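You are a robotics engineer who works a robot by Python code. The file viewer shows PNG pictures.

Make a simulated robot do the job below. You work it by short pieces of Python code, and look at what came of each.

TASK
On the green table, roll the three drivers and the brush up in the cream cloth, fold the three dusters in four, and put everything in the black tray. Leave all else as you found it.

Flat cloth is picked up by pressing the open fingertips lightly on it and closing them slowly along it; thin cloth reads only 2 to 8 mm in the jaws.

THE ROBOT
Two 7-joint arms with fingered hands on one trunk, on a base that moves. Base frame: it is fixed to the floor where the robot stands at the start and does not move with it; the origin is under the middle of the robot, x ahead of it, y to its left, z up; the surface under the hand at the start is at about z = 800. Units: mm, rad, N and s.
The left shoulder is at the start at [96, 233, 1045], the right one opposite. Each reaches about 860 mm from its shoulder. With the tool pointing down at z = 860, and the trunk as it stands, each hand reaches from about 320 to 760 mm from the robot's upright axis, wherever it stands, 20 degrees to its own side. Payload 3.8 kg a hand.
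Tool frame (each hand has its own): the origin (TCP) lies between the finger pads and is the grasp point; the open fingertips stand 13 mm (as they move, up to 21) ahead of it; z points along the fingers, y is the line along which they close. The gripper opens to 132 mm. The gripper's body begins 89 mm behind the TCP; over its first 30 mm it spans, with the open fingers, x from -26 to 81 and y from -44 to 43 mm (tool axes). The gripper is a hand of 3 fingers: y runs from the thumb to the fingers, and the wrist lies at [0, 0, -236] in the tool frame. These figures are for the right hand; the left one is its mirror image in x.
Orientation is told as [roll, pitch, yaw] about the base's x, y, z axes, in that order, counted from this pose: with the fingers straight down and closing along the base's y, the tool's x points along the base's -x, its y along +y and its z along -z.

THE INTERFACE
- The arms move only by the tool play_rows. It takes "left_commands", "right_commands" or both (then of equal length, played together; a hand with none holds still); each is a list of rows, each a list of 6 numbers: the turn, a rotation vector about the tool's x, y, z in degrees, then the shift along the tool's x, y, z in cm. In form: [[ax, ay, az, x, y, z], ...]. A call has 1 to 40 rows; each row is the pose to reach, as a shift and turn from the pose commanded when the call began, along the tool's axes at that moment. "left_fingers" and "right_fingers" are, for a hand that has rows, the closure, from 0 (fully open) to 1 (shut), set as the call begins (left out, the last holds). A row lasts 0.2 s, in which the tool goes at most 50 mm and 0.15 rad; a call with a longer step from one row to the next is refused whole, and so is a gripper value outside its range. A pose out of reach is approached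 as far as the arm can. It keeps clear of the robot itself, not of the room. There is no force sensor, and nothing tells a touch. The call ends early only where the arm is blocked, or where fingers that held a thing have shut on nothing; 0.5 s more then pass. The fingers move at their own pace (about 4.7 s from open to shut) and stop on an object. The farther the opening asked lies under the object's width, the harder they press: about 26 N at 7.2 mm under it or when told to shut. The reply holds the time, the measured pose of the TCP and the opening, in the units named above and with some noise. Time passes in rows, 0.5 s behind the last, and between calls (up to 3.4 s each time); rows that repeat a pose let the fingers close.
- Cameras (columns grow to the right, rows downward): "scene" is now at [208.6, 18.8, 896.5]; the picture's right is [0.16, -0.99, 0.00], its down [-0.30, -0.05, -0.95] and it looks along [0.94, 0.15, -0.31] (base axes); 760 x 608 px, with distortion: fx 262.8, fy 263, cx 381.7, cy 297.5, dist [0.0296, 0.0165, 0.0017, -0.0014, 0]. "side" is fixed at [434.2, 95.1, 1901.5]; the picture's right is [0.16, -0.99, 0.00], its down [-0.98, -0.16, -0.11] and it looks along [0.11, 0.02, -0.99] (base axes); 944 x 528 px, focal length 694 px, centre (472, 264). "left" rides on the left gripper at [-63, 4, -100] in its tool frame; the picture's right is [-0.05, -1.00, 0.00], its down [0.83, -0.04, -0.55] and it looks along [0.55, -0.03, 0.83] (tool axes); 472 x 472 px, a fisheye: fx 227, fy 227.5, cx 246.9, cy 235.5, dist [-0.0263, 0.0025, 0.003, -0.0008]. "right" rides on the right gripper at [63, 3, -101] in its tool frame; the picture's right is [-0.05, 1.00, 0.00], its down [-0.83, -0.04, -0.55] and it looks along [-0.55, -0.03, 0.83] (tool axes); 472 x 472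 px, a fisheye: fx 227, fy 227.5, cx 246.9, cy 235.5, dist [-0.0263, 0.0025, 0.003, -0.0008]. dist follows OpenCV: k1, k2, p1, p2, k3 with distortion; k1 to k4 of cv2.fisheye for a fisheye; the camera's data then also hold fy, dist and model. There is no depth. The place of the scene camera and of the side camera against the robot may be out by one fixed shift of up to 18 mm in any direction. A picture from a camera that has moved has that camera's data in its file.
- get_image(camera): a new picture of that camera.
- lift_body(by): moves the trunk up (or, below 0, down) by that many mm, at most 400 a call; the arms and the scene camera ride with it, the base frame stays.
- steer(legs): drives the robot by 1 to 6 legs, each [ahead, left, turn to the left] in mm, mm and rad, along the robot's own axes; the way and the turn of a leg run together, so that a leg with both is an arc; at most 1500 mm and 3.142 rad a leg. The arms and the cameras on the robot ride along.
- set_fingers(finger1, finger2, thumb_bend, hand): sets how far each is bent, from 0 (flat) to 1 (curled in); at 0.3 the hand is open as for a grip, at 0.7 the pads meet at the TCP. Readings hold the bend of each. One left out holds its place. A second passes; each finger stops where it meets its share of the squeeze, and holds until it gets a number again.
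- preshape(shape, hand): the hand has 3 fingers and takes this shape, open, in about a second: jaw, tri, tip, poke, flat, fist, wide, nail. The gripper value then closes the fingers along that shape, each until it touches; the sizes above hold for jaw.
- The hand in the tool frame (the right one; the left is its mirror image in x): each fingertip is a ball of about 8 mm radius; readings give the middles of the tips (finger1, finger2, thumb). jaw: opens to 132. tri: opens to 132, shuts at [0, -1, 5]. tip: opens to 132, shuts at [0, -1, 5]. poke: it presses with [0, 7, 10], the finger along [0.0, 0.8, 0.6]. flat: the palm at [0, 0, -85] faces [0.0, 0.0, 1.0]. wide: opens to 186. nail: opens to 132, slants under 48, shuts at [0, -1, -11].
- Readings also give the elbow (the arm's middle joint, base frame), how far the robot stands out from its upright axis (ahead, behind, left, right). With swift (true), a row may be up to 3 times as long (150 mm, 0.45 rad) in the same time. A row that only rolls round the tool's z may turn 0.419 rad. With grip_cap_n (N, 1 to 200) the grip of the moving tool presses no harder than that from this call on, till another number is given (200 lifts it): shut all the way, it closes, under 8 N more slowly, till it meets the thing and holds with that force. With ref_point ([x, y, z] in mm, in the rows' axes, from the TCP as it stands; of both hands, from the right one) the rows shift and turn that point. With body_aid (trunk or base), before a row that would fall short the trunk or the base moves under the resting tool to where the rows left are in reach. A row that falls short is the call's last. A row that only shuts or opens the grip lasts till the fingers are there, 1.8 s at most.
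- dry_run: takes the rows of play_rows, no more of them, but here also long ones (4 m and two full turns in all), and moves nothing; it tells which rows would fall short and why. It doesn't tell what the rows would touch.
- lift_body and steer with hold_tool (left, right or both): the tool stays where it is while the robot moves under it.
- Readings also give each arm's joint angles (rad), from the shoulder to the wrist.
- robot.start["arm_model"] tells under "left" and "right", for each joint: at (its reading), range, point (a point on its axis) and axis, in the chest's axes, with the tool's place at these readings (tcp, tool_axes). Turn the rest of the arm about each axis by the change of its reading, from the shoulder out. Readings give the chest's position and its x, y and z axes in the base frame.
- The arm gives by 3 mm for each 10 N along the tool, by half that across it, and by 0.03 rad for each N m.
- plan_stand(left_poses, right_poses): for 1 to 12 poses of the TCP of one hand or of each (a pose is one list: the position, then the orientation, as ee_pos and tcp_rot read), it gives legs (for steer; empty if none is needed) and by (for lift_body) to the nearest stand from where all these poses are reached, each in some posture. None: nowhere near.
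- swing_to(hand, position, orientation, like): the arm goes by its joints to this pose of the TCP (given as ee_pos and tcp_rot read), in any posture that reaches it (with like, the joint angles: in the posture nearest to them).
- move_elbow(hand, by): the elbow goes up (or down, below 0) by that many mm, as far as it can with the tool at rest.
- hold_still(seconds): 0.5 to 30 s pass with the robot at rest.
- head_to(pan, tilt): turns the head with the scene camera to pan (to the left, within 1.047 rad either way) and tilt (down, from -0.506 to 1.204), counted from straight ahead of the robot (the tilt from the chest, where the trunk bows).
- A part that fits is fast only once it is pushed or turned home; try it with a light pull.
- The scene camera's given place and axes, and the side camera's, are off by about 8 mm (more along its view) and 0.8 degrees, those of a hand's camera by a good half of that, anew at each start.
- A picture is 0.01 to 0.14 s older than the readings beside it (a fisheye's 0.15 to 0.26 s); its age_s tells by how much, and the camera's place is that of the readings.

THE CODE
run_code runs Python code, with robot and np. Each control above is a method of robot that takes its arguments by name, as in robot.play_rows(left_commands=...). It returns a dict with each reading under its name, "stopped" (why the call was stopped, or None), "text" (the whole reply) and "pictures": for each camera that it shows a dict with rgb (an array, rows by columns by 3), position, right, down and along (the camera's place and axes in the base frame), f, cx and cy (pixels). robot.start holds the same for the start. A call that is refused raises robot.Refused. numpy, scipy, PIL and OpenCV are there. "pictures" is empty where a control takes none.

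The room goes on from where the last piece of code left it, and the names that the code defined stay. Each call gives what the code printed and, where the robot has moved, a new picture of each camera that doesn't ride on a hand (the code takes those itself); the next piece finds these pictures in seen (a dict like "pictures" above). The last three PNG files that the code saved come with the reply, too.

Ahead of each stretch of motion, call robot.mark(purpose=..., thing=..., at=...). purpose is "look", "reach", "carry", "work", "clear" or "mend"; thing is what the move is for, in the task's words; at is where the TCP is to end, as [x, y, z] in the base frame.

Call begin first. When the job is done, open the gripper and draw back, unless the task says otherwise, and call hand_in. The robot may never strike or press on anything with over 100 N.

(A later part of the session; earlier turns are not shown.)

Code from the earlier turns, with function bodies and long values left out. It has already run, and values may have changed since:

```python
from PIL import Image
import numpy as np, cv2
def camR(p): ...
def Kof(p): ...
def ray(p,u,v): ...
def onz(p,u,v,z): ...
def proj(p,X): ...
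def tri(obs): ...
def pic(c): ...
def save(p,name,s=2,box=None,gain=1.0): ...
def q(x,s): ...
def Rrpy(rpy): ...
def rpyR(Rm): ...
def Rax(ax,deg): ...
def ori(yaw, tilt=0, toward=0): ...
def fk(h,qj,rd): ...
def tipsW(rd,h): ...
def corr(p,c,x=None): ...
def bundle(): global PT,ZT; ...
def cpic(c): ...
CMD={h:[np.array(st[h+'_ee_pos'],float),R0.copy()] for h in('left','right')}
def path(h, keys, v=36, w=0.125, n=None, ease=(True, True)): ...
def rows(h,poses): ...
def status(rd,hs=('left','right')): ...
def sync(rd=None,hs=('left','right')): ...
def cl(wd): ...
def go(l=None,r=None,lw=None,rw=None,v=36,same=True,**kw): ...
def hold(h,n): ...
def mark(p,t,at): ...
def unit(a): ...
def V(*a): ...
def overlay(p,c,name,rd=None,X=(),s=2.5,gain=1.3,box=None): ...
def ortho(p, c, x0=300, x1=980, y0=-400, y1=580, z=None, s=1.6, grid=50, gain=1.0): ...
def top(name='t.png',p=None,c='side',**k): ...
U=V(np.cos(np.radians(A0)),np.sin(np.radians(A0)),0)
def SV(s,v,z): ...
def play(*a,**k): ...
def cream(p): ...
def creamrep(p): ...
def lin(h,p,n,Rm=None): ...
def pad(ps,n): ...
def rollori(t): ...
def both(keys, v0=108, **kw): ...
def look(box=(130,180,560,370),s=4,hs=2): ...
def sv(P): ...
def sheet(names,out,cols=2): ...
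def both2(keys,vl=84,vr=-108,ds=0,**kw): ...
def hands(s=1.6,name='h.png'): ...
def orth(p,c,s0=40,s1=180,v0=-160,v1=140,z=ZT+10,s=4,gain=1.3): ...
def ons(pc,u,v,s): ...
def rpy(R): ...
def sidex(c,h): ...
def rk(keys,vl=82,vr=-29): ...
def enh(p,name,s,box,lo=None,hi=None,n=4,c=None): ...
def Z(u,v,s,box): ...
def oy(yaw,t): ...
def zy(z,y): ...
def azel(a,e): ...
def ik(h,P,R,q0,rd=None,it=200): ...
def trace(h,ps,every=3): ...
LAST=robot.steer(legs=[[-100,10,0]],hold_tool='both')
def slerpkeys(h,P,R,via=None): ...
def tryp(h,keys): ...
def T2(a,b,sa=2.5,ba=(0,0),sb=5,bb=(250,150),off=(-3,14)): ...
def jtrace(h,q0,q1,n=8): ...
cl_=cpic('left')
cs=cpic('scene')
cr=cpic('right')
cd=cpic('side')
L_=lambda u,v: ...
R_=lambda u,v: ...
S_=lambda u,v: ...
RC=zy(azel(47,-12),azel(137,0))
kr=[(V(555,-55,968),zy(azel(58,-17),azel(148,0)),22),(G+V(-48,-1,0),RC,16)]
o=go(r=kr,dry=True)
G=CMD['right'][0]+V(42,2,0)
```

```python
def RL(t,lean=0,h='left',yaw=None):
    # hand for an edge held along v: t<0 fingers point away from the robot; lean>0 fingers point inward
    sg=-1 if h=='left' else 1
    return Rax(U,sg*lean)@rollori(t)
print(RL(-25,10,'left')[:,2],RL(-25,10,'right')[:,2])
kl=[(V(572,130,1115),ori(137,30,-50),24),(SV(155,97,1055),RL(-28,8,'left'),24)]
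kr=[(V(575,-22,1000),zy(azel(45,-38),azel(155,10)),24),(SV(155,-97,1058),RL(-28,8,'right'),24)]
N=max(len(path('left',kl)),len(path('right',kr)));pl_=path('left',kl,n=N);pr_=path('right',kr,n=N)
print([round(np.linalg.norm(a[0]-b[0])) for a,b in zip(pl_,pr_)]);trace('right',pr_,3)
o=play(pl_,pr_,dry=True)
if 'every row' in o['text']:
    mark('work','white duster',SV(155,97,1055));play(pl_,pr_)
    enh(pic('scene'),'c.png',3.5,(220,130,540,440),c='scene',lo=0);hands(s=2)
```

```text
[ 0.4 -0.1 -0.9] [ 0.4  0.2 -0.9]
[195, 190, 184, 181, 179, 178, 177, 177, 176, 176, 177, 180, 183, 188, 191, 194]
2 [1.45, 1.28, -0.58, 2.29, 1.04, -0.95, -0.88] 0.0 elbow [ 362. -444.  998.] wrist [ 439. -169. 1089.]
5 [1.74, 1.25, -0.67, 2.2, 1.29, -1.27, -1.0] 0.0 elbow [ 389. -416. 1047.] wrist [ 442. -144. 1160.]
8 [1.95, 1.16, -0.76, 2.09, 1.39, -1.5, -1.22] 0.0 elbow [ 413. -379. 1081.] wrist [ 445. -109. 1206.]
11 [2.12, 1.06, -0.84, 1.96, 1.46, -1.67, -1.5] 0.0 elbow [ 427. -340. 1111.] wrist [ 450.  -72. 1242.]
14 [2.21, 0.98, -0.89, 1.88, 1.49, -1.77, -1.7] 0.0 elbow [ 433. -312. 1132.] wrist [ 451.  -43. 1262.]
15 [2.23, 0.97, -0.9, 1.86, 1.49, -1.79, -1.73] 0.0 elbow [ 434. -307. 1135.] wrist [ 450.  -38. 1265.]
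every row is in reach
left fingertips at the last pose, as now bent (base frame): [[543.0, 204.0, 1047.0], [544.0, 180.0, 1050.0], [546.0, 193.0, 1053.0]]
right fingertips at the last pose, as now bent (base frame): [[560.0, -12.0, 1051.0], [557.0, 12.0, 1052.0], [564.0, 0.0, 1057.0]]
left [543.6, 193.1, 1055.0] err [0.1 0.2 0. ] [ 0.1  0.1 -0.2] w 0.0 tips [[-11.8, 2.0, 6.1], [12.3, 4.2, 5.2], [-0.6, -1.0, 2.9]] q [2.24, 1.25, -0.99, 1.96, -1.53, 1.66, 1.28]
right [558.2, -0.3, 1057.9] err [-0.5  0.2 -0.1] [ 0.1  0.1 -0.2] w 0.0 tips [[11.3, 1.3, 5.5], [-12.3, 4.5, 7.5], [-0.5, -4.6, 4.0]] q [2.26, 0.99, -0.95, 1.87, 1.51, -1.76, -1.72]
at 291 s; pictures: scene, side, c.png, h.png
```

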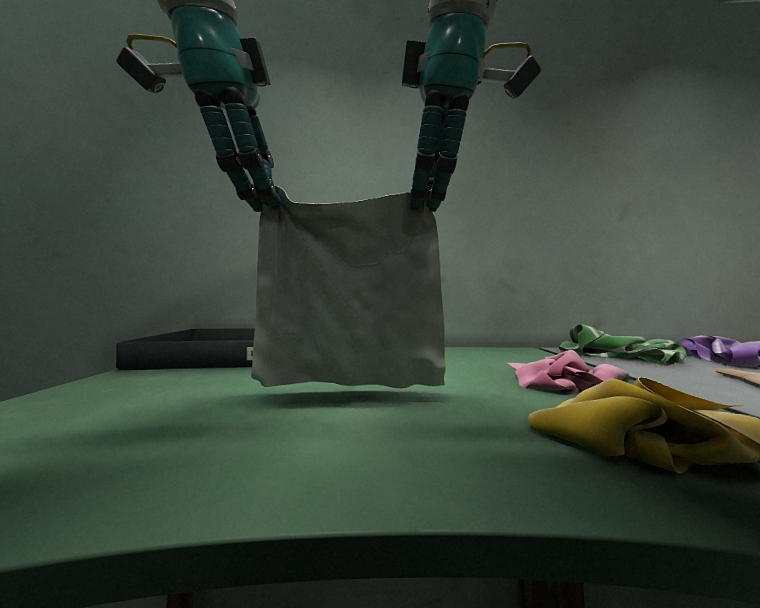

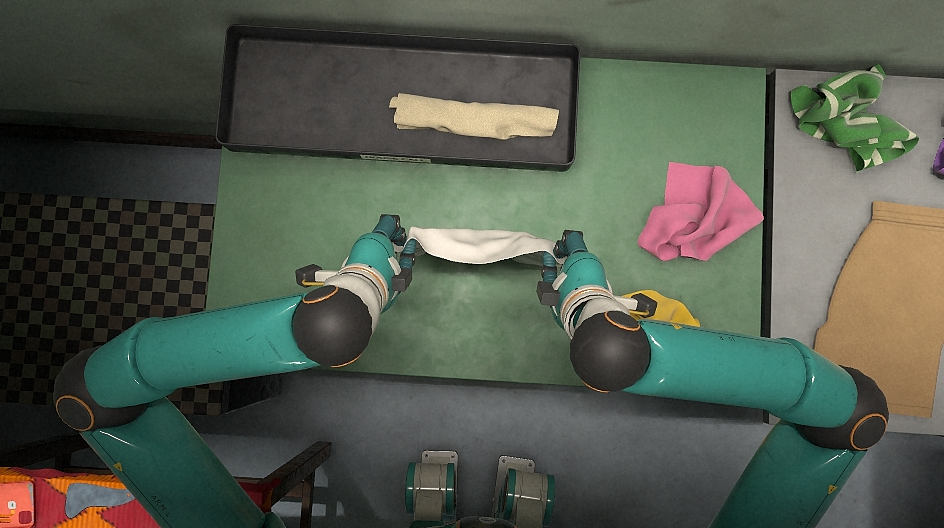

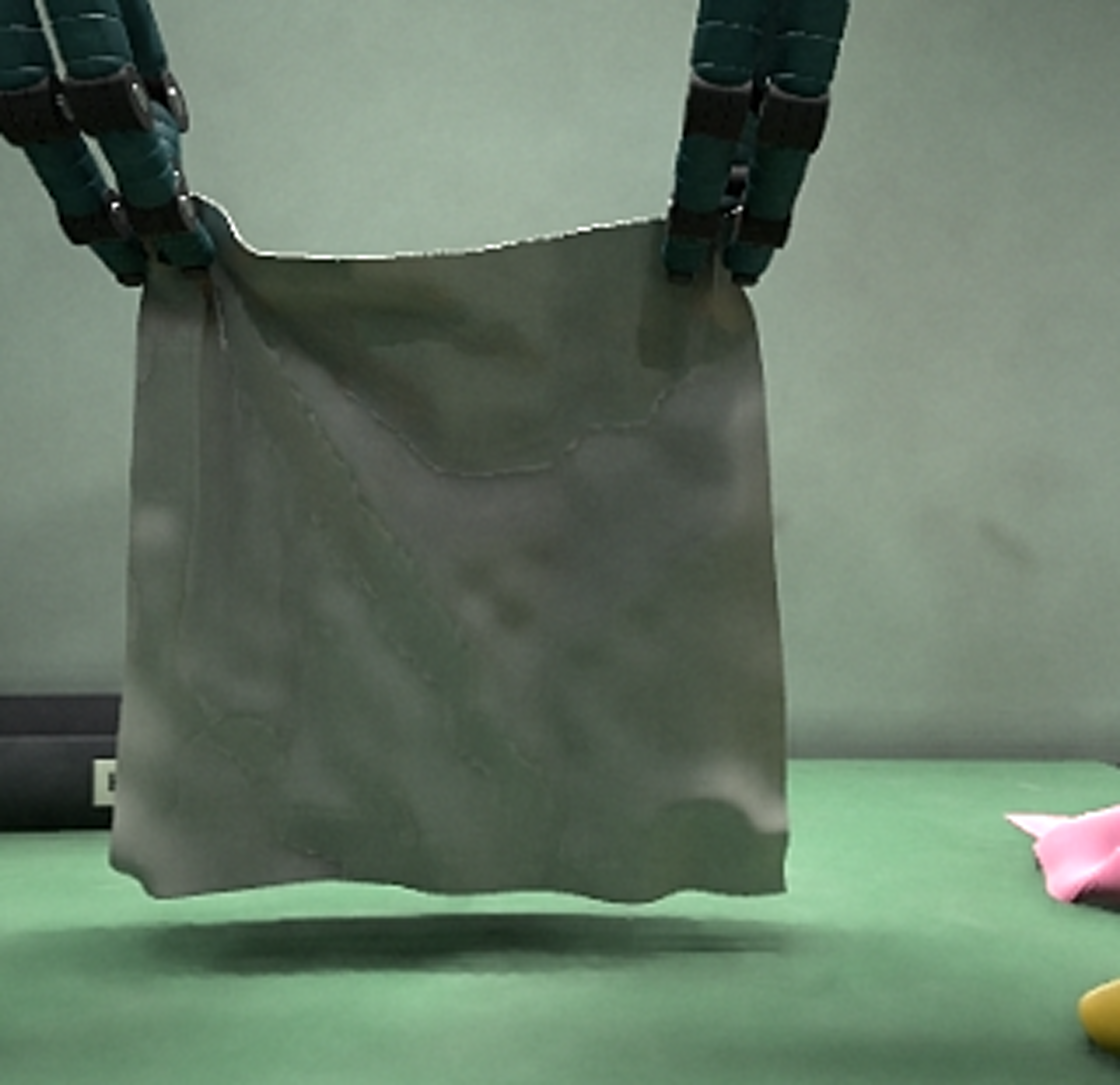

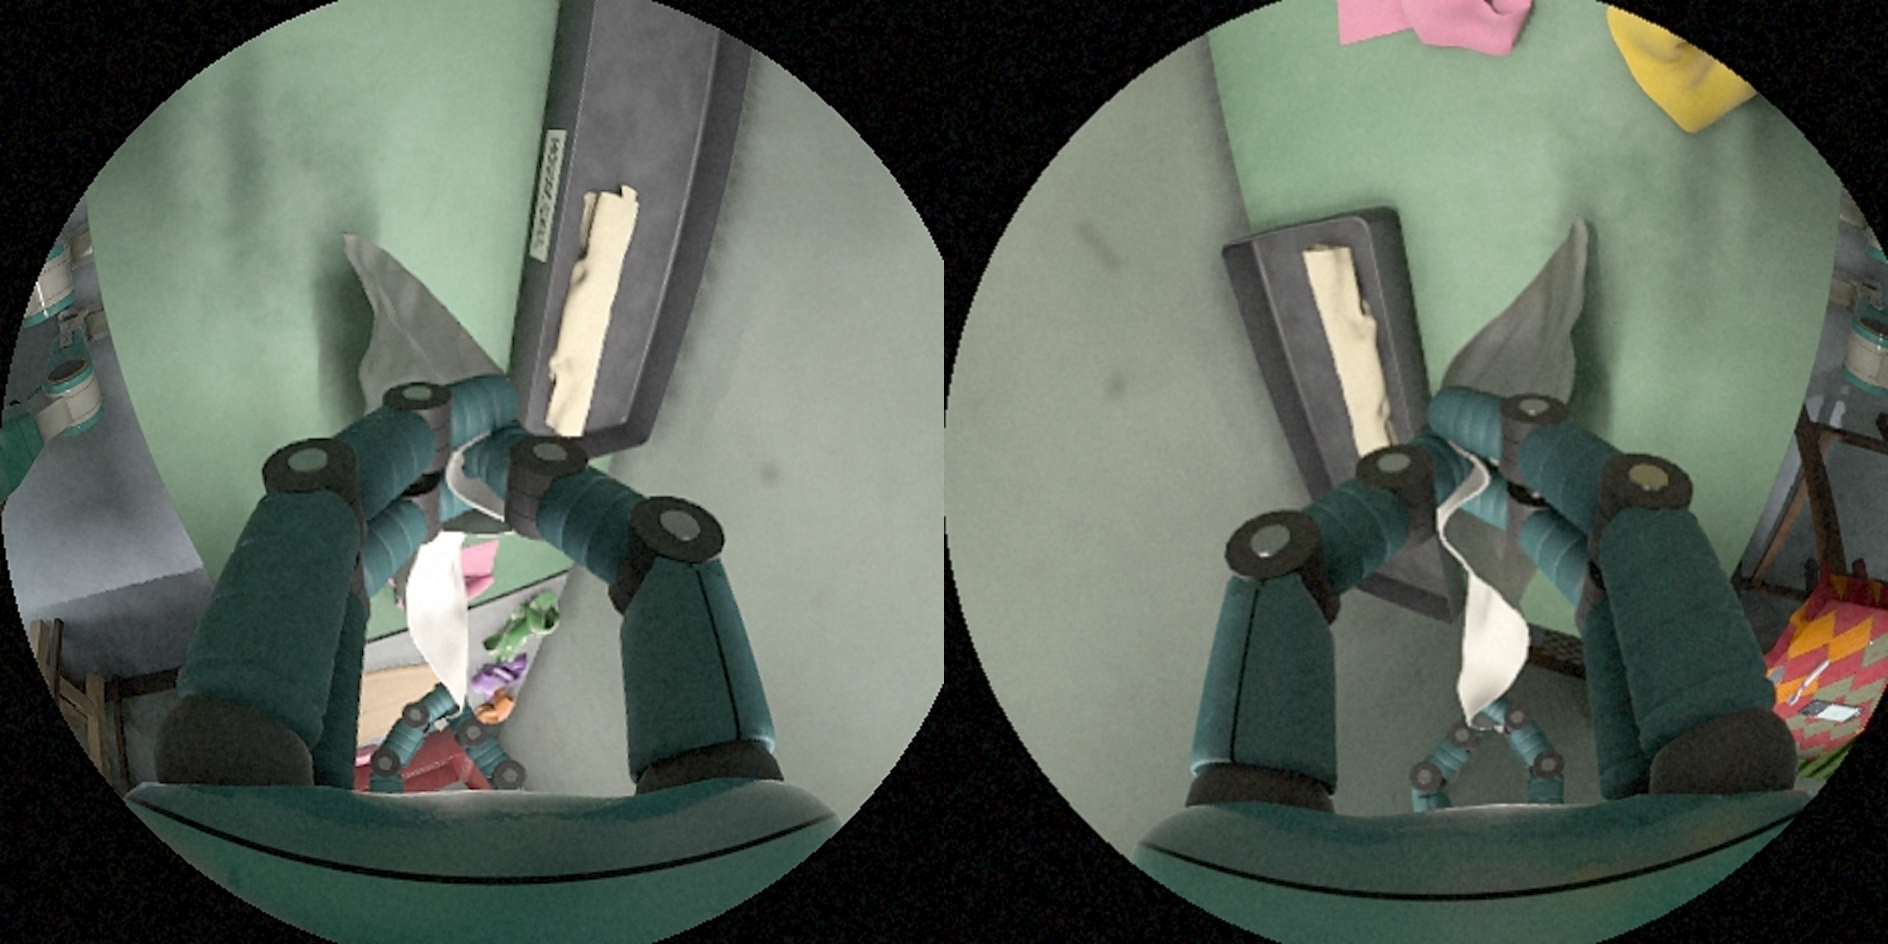

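```python
cl_=cpic('left');cs=cpic('scene');cr=cpic('right');cd=cpic('side')
S_=lambda u,v:(cs,*Z(u-2,v+9,3.5,(220,130)))
L_=lambda u,v:(cl_,*Z(u,v,2,(0,0)));R_=lambda u,v:(cr,*Z(u-944,v,2,(0,0)))
for nm,o in [('A',[L_(345,234),S_(111,862)]),('B',[R_(1580,217),S_(787,890)])]:
    X,e=tri(o);print(nm,sv(X),np.round(e,1))
for uv in [(160,898),(330,880),(450,892),(650,902),(260,256),(400,256),(660,217),(140,300),(755,305)]: print(uv,ons(cs,*S_(*uv)[1:],160))
```

```text
A [157.2 112.5 838. ] [2.2 2.2]
B [ 173.2 -124.3  821.8] [2.9 2.9]
(160, 898) [160.   99.1 823.3]
(330, 880) [160.   39.5 829.1]
(450, 892) [160.   -3.2 824.6]
(650, 902) [160.  -74.9 821. ]
(260, 256) [ 160.    64.6 1051.1]
(400, 256) [ 160.    15.1 1051.6]
(660, 217) [ 160.   -77.7 1066.1]
(140, 300) [ 160.   106.6 1035. ]
(755, 305) [ 160.  -111.9 1034.9]
at 291 s; pictures: none, as the robot has not moved
```

```python
def fold(keys,hw,vc=0,lean=4,dl=(0,0,0),dr=(0,0,0),**kw):
    L_=[(SV(k[0]+dl[0],vc+hw+dl[1],k[1]+dl[2]),RL(k[2],lean,'left'),k[3]) for k in keys]
    R_=[(SV(k[0]+dr[0],vc-hw+dr[1],k[1]+3.5+dr[2]),RL(k[2],lean,'right'),k[3]) for k in keys]
    return go(l=L_,r=R_,**kw)
K=[(162,1037,-28,12),(198,998,-27,20),(240,955,-26,22),(268,924,-27,18),(246,903,-29,16),(212,874,-32,16),(194,850,-34,12)]
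o=fold(K,100.5,dry=True)
if 'every row' in o['text']:
    mark('work','white duster',SV(194,100,850));fold(K,100.5)
    enh(pic('scene'),'c.png',4,(220,270,540,440),lo=0);hands(s=2);top('t.png',x0=450,x1=730,y0=-80,y1=280,s=3.5,grid=20)
```

```text
every row is in reach
left fingertips at the last pose, as now bent (base frame): [[583.0, 211.0, 843.0], [583.0, 187.0, 844.0], [584.0, 200.0, 848.0]]
right fingertips at the last pose, as now bent (base frame): [[600.0, -13.0, 848.0], [597.0, 11.0, 847.0], [603.0, -1.0, 853.0]]
left [581.9, 199.4, 849.8] err [-0.2 -0.  -0.2] [-0.2 -0.   0.1] w 0.0 tips [[-12.4, 2.1, 5.9], [12.3, 4.2, 5.2], [0.1, -0.3, 2.8]] q [1.88, 1.21, -1.23, 2.14, -2.1, 1.37, 1.46]
right [597.3, -1.6, 853.3] err [-0.5 -0.7 -0.2] [-0.1  0.2 -0.1] w 0.0 tips [[11.3, 1.3, 5.5], [-12.3, 4.5, 7.5], [-0.5, -4.6, 4.0]] q [1.92, 0.95, -1.2, 2.04, 1.0, -1.51, -1.6]
at 299 s; pictures: scene, side, c.png, h.png, t.png
```

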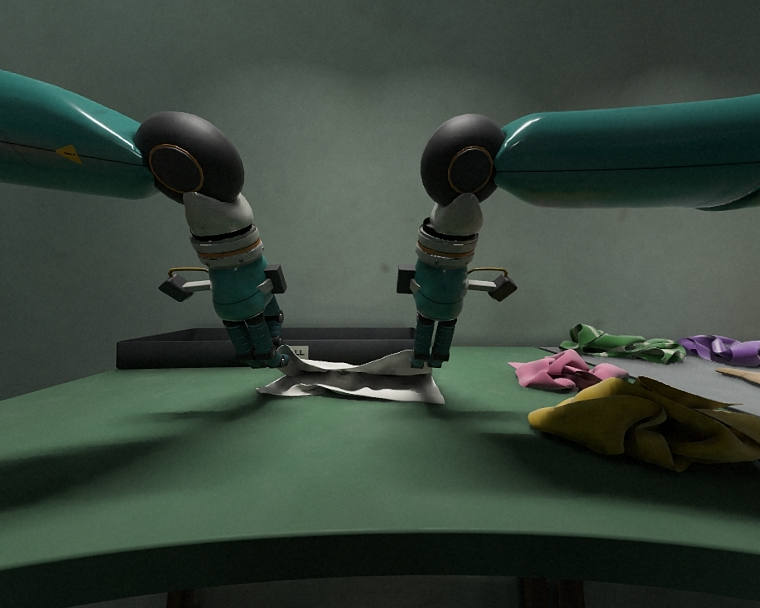

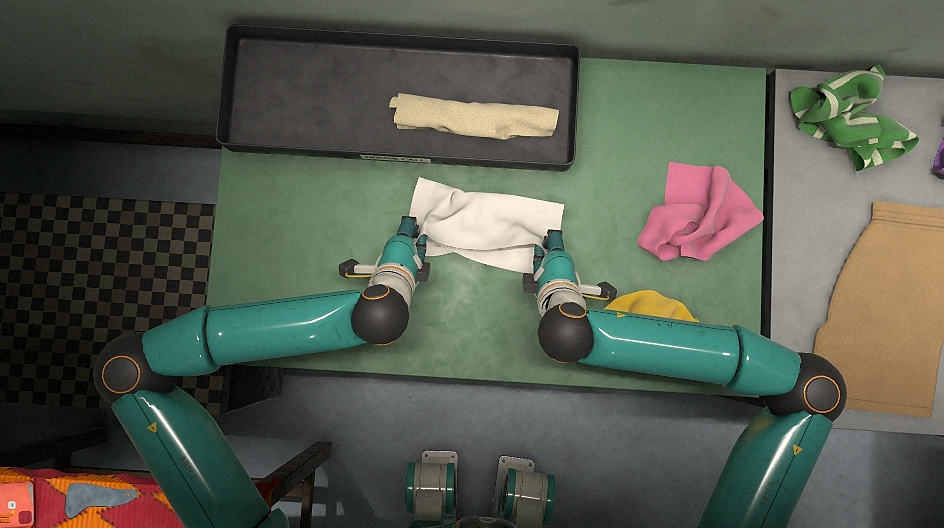

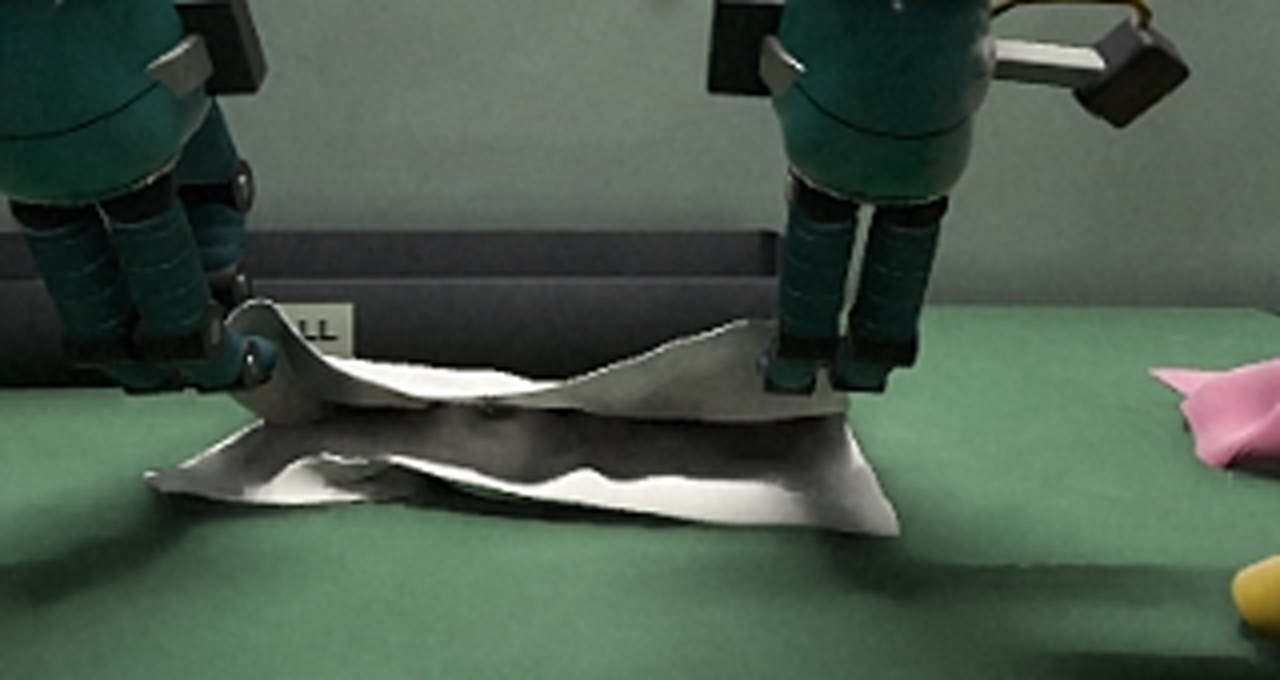

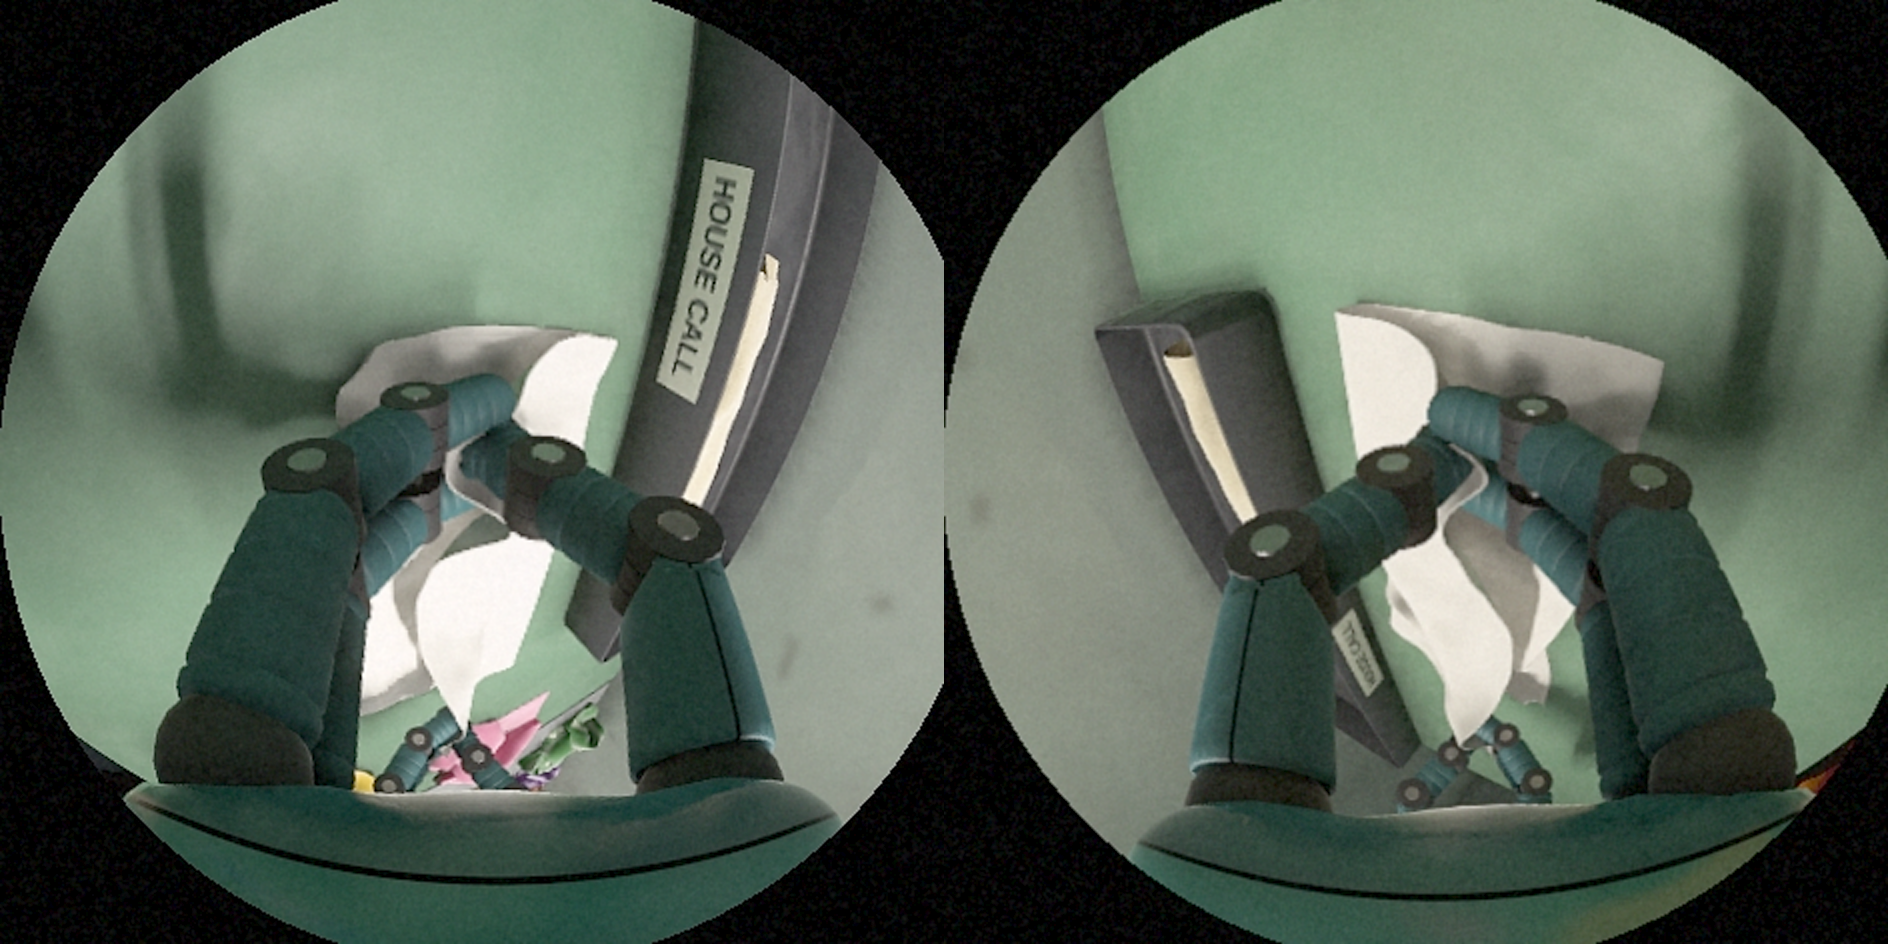

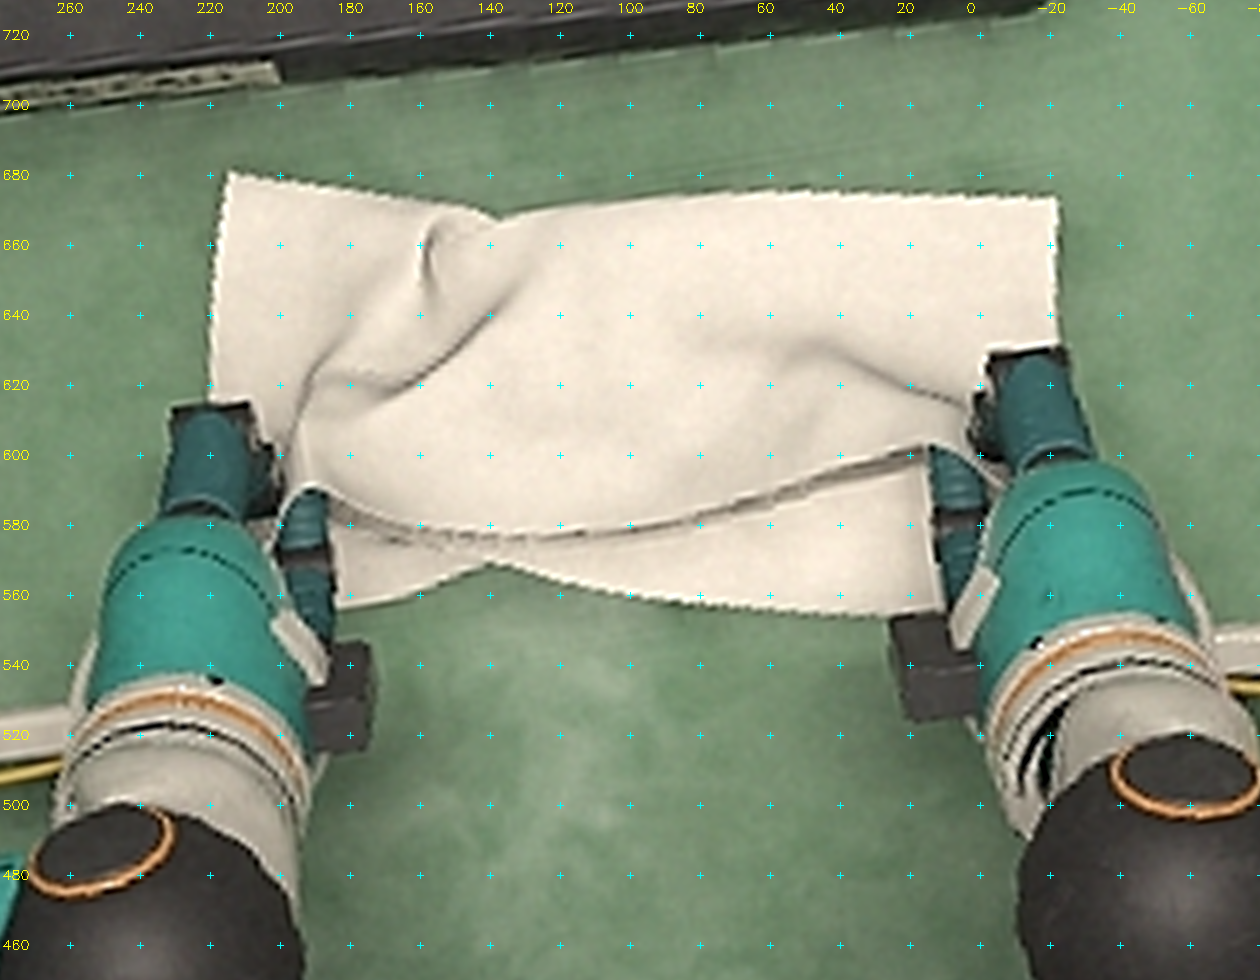

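```python
cl_=cpic('left');cr=cpic('right');cs=cpic('scene')
for uv in [(617,338),(500,325),(440,331),(375,348),(337,395),(340,420)]: print('L',uv,sv(onz(cl_,*Z(*uv,2,(0,0)),807)))
for uv in [(1336,312),(1360,303),(1590,340),(1663,361),(1640,445)]: print('R',uv,sv(onz(cr,*Z(uv[0]-944,uv[1],2,(0,0)),807)))
print(sv(CMD['left'][0]),sv(CMD['right'][0]))
enh(pic('left'),'l.png',8,(150,140,320,240),c='left',lo=60)
enh(pic('scene'),'c.png',10,(245,335,365,410),c='scene',lo=0)
```

```text
L (617, 338) [288.5 106.  807. ]
L (500, 325) [224.3 116.9 807. ]
L (440, 331) [201.  117.5 807. ]
L (375, 348) [179.  115.4 807. ]
L (337, 395) [166.1 102.4 807. ]
L (340, 420) [166.4  93.5 807. ]
R (1336, 312) [ 284.5 -120.3  807. ]
R (1360, 303) [ 269.  -124.9  807. ]
R (1590, 340) [ 175.5 -121.5  807. ]
R (1663, 361) [ 152.3 -119.8  807. ]
R (1640, 445) [155.4 -89.4 807. ]
[194.  100.5 850. ] [ 194.  -100.5  853.5]
at 305 s; pictures: l.png, c.png
```

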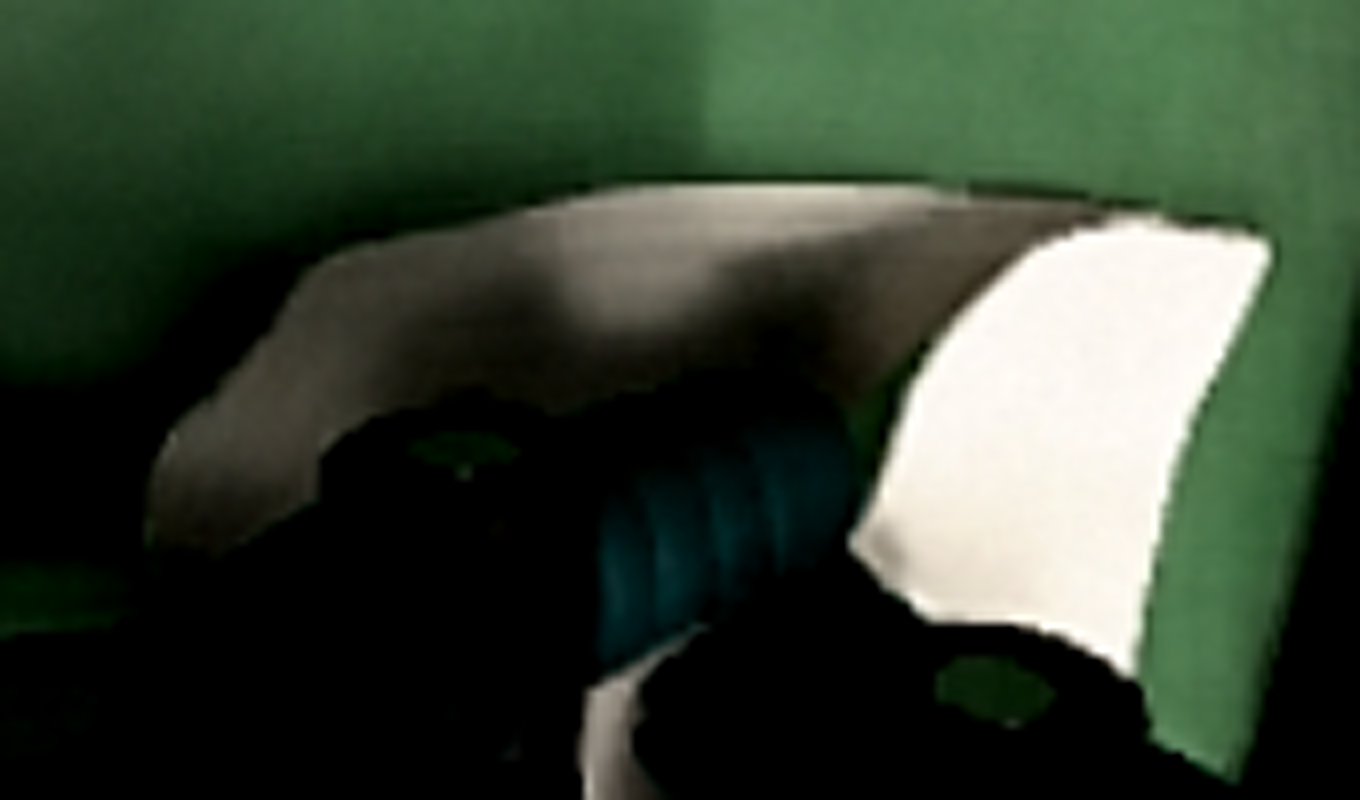

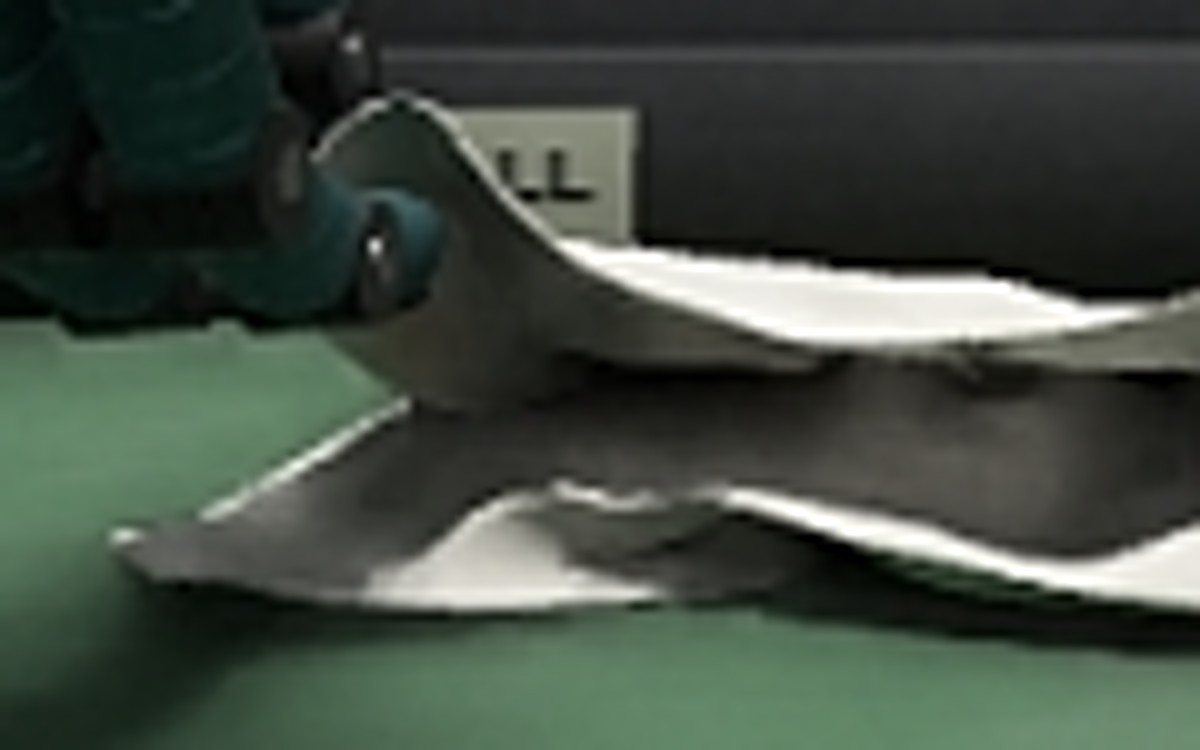

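```python
mark('work','white duster',SV(165,102,826))
fold([(177,836,-35,9),(165,826,-36,7)],103,vc=-1,lean=2)
hands(s=2,name='h0.png')
mark('clear','white duster',SV(130,102,860))
fold([(160,828,-36,2),(148,833,-34,6),(132,850,-28,14)],103,vc=-1,lean=2,lw=18,rw=18)
enh(pic('scene'),'c.png',4,(200,270,540,440),lo=0);hands(s=2)
```

```text
left [552.4, 198.5, 825.9] err [-0.6 -0.2 -0.1] [-0.   0.2 -0.1] w 0.0 tips [[-12.4, 2.1, 5.9], [12.3, 4.2, 5.2], [0.1, -0.3, 2.8]] q [1.83, 1.2, -1.26, 2.26, -2.23, 1.43, 1.57]
right [567.9, -7.0, 829.5] err [-1.3 -0.3  0. ] [-0.1  0.3 -0. ] w 0.0 tips [[11.3, 1.3, 5.5], [-12.3, 4.5, 7.5], [1.2, -1.9, 3.9]] q [1.88, 0.94, -1.25, 2.15, 0.9, -1.57, -1.5]
left [519.0, 196.5, 850.3] err [-1.1  0.4  0.3] [-0.   0.1 -0. ] w 17.8 tips [[-11.7, 16.8, 5.6], [12.7, 16.6, 4.4], [0.6, -18.0, 3.6]] q [1.9, 1.23, -1.22, 2.29, -1.97, 1.48, 1.53]
right [535.2, -9.5, 853.9] err [-1.1 -0.2  0.4] [ 0.1  0.1 -0.1] w 17.6 tips [[12.5, 17.2, 4.2], [-11.7, 17.2, 5.4], [0.6, -17.4, 4.0]] q [1.92, 0.96, -1.17, 2.17, 1.13, -1.63, -1.51]
at 308 s; pictures: scene, side, h0.png, c.png, h.png
```

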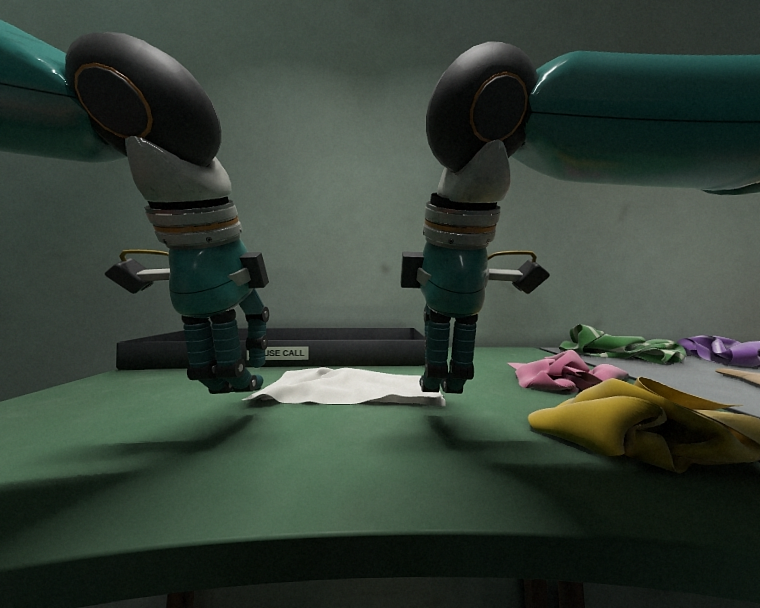

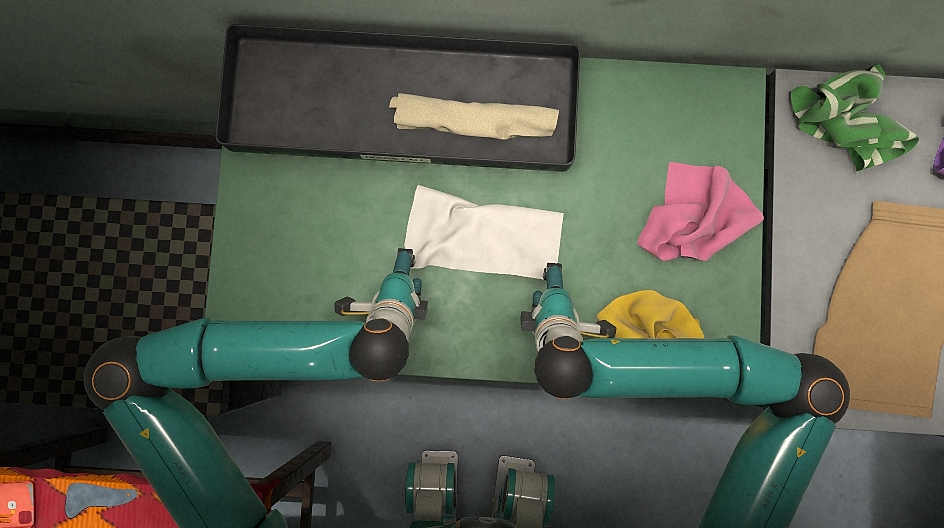

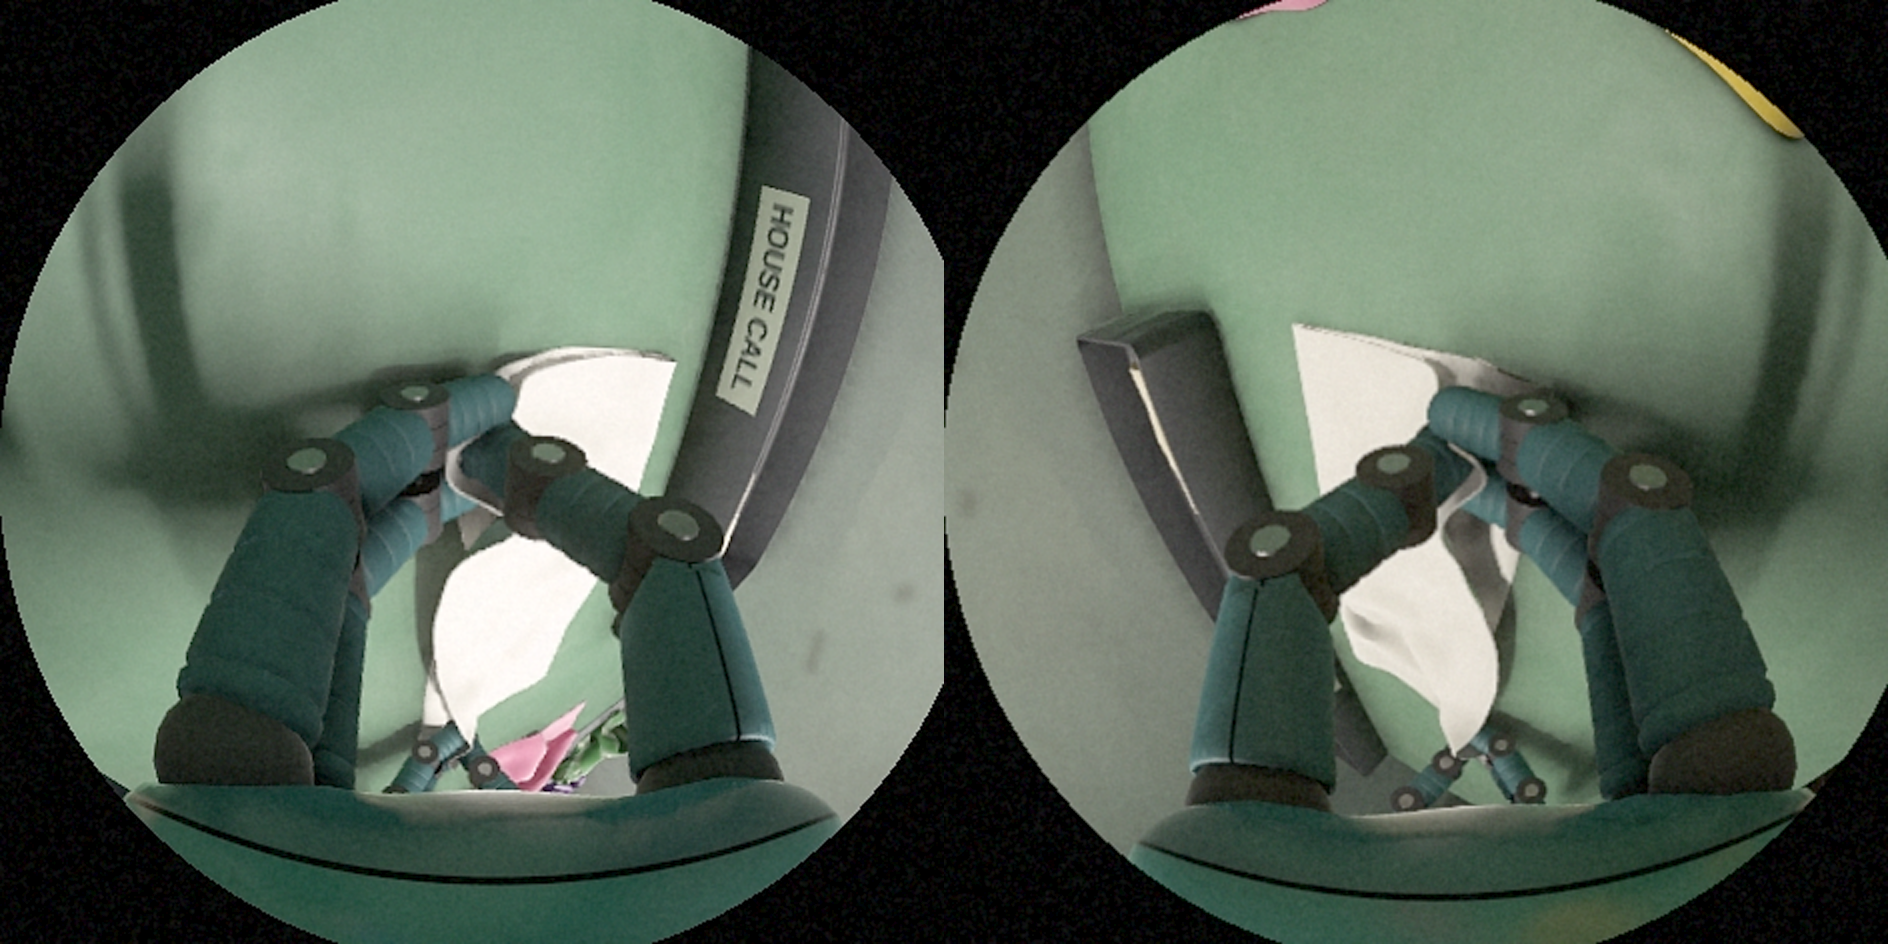

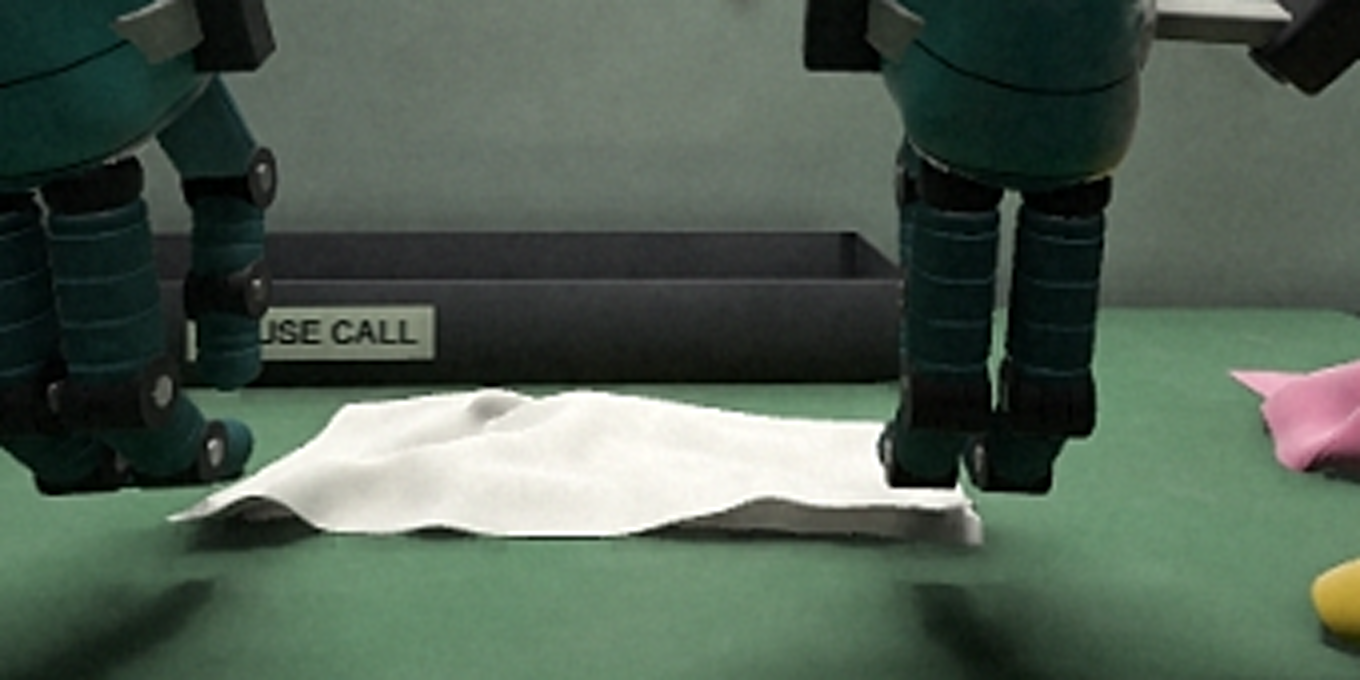

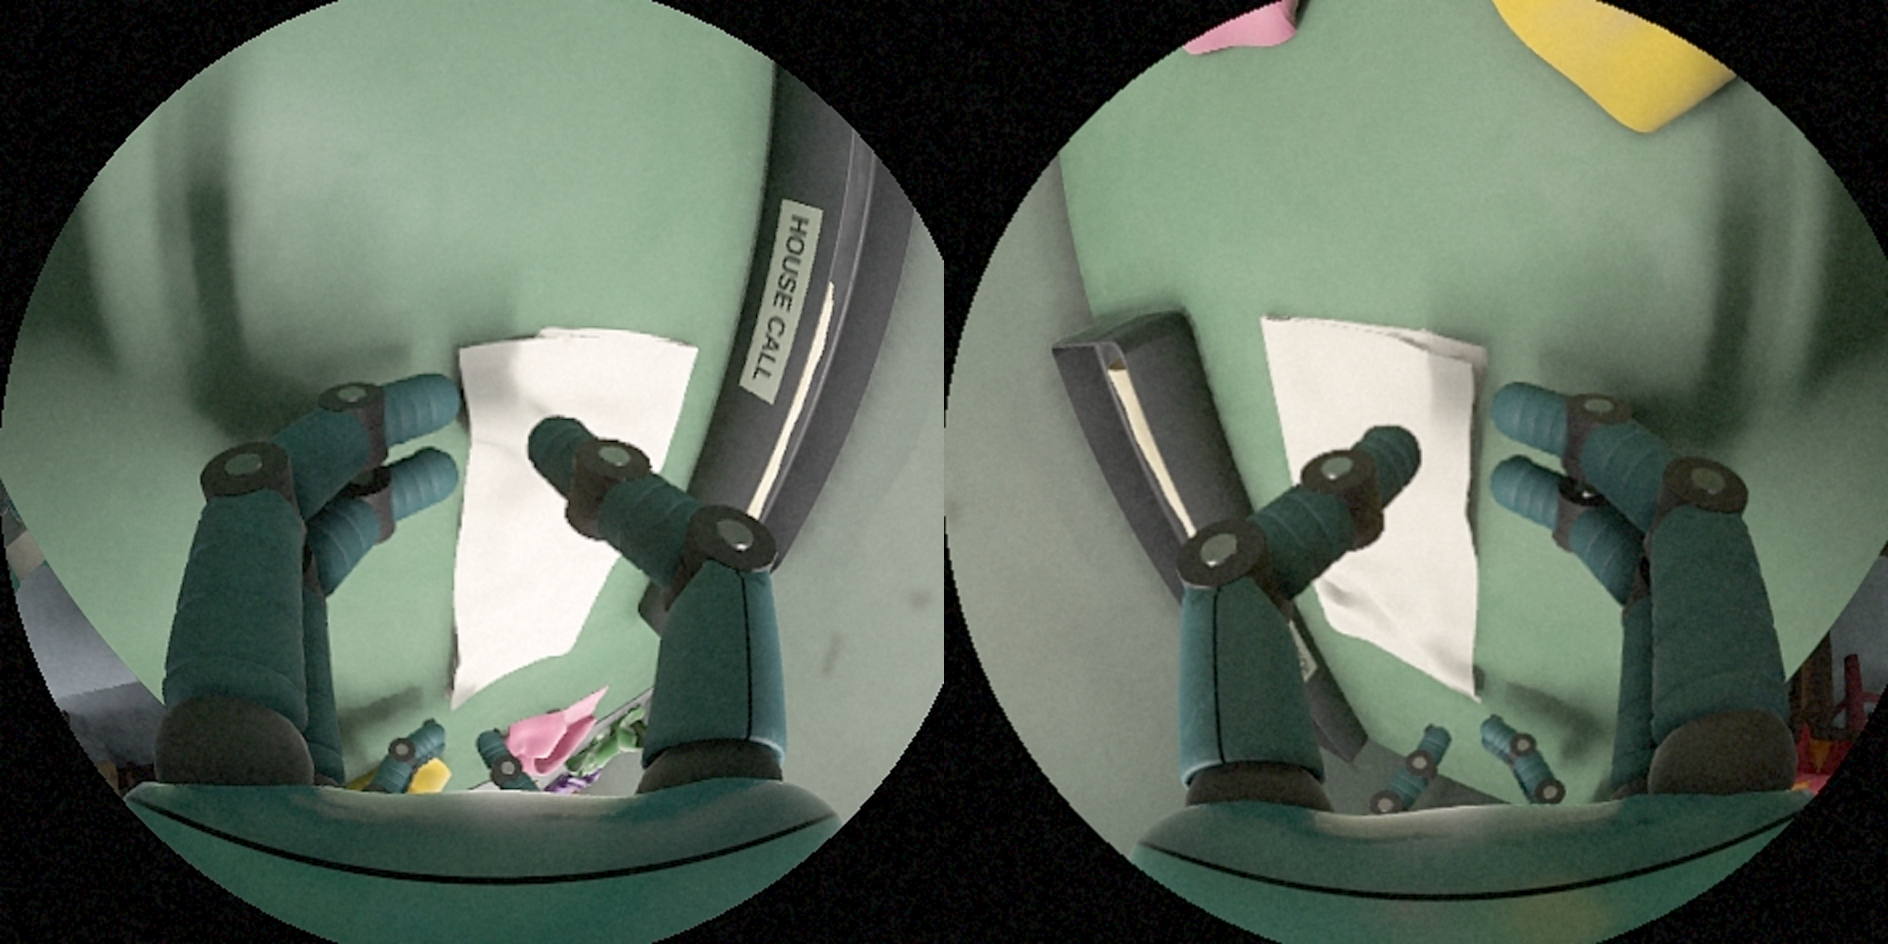

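```python
A=[orth(pic('side'),'side',s0=120,s1=300,v0=-140,v1=140,z=ZT+4,gain=.7),orth(pic('left'),'left',s0=120,s1=300,v0=-140,v1=140,z=ZT+4,gain=.6)]
Image.fromarray(np.vstack(A)).save('o.png')
cl_=cpic('left');cr=cpic('right')
for uv in [(459,349),(545,328),(698,348),(560,338)]: print('L',uv,sv(onz(cl_,*Z(*uv,2,(0,0)),808)))
for uv in [(1261,317),(1470,364),(1487,348)]: print('R',uv,sv(onz(cr,*Z(uv[0]-944,uv[1],2,(0,0)),808)))
```

```text
L (459, 349) [140.5 114.5 808. ]
L (545, 328) [173.9 119.5 808. ]
L (698, 348) [269.8 106.7 808. ]
L (560, 338) [181.2 115.1 808. ]
R (1261, 317) [ 256.8 -125.5  808. ]
R (1470, 364) [ 150.2 -111.1  808. ]
R (1487, 348) [ 143.5 -118.   808. ]
at 308 s; pictures: o.png
```

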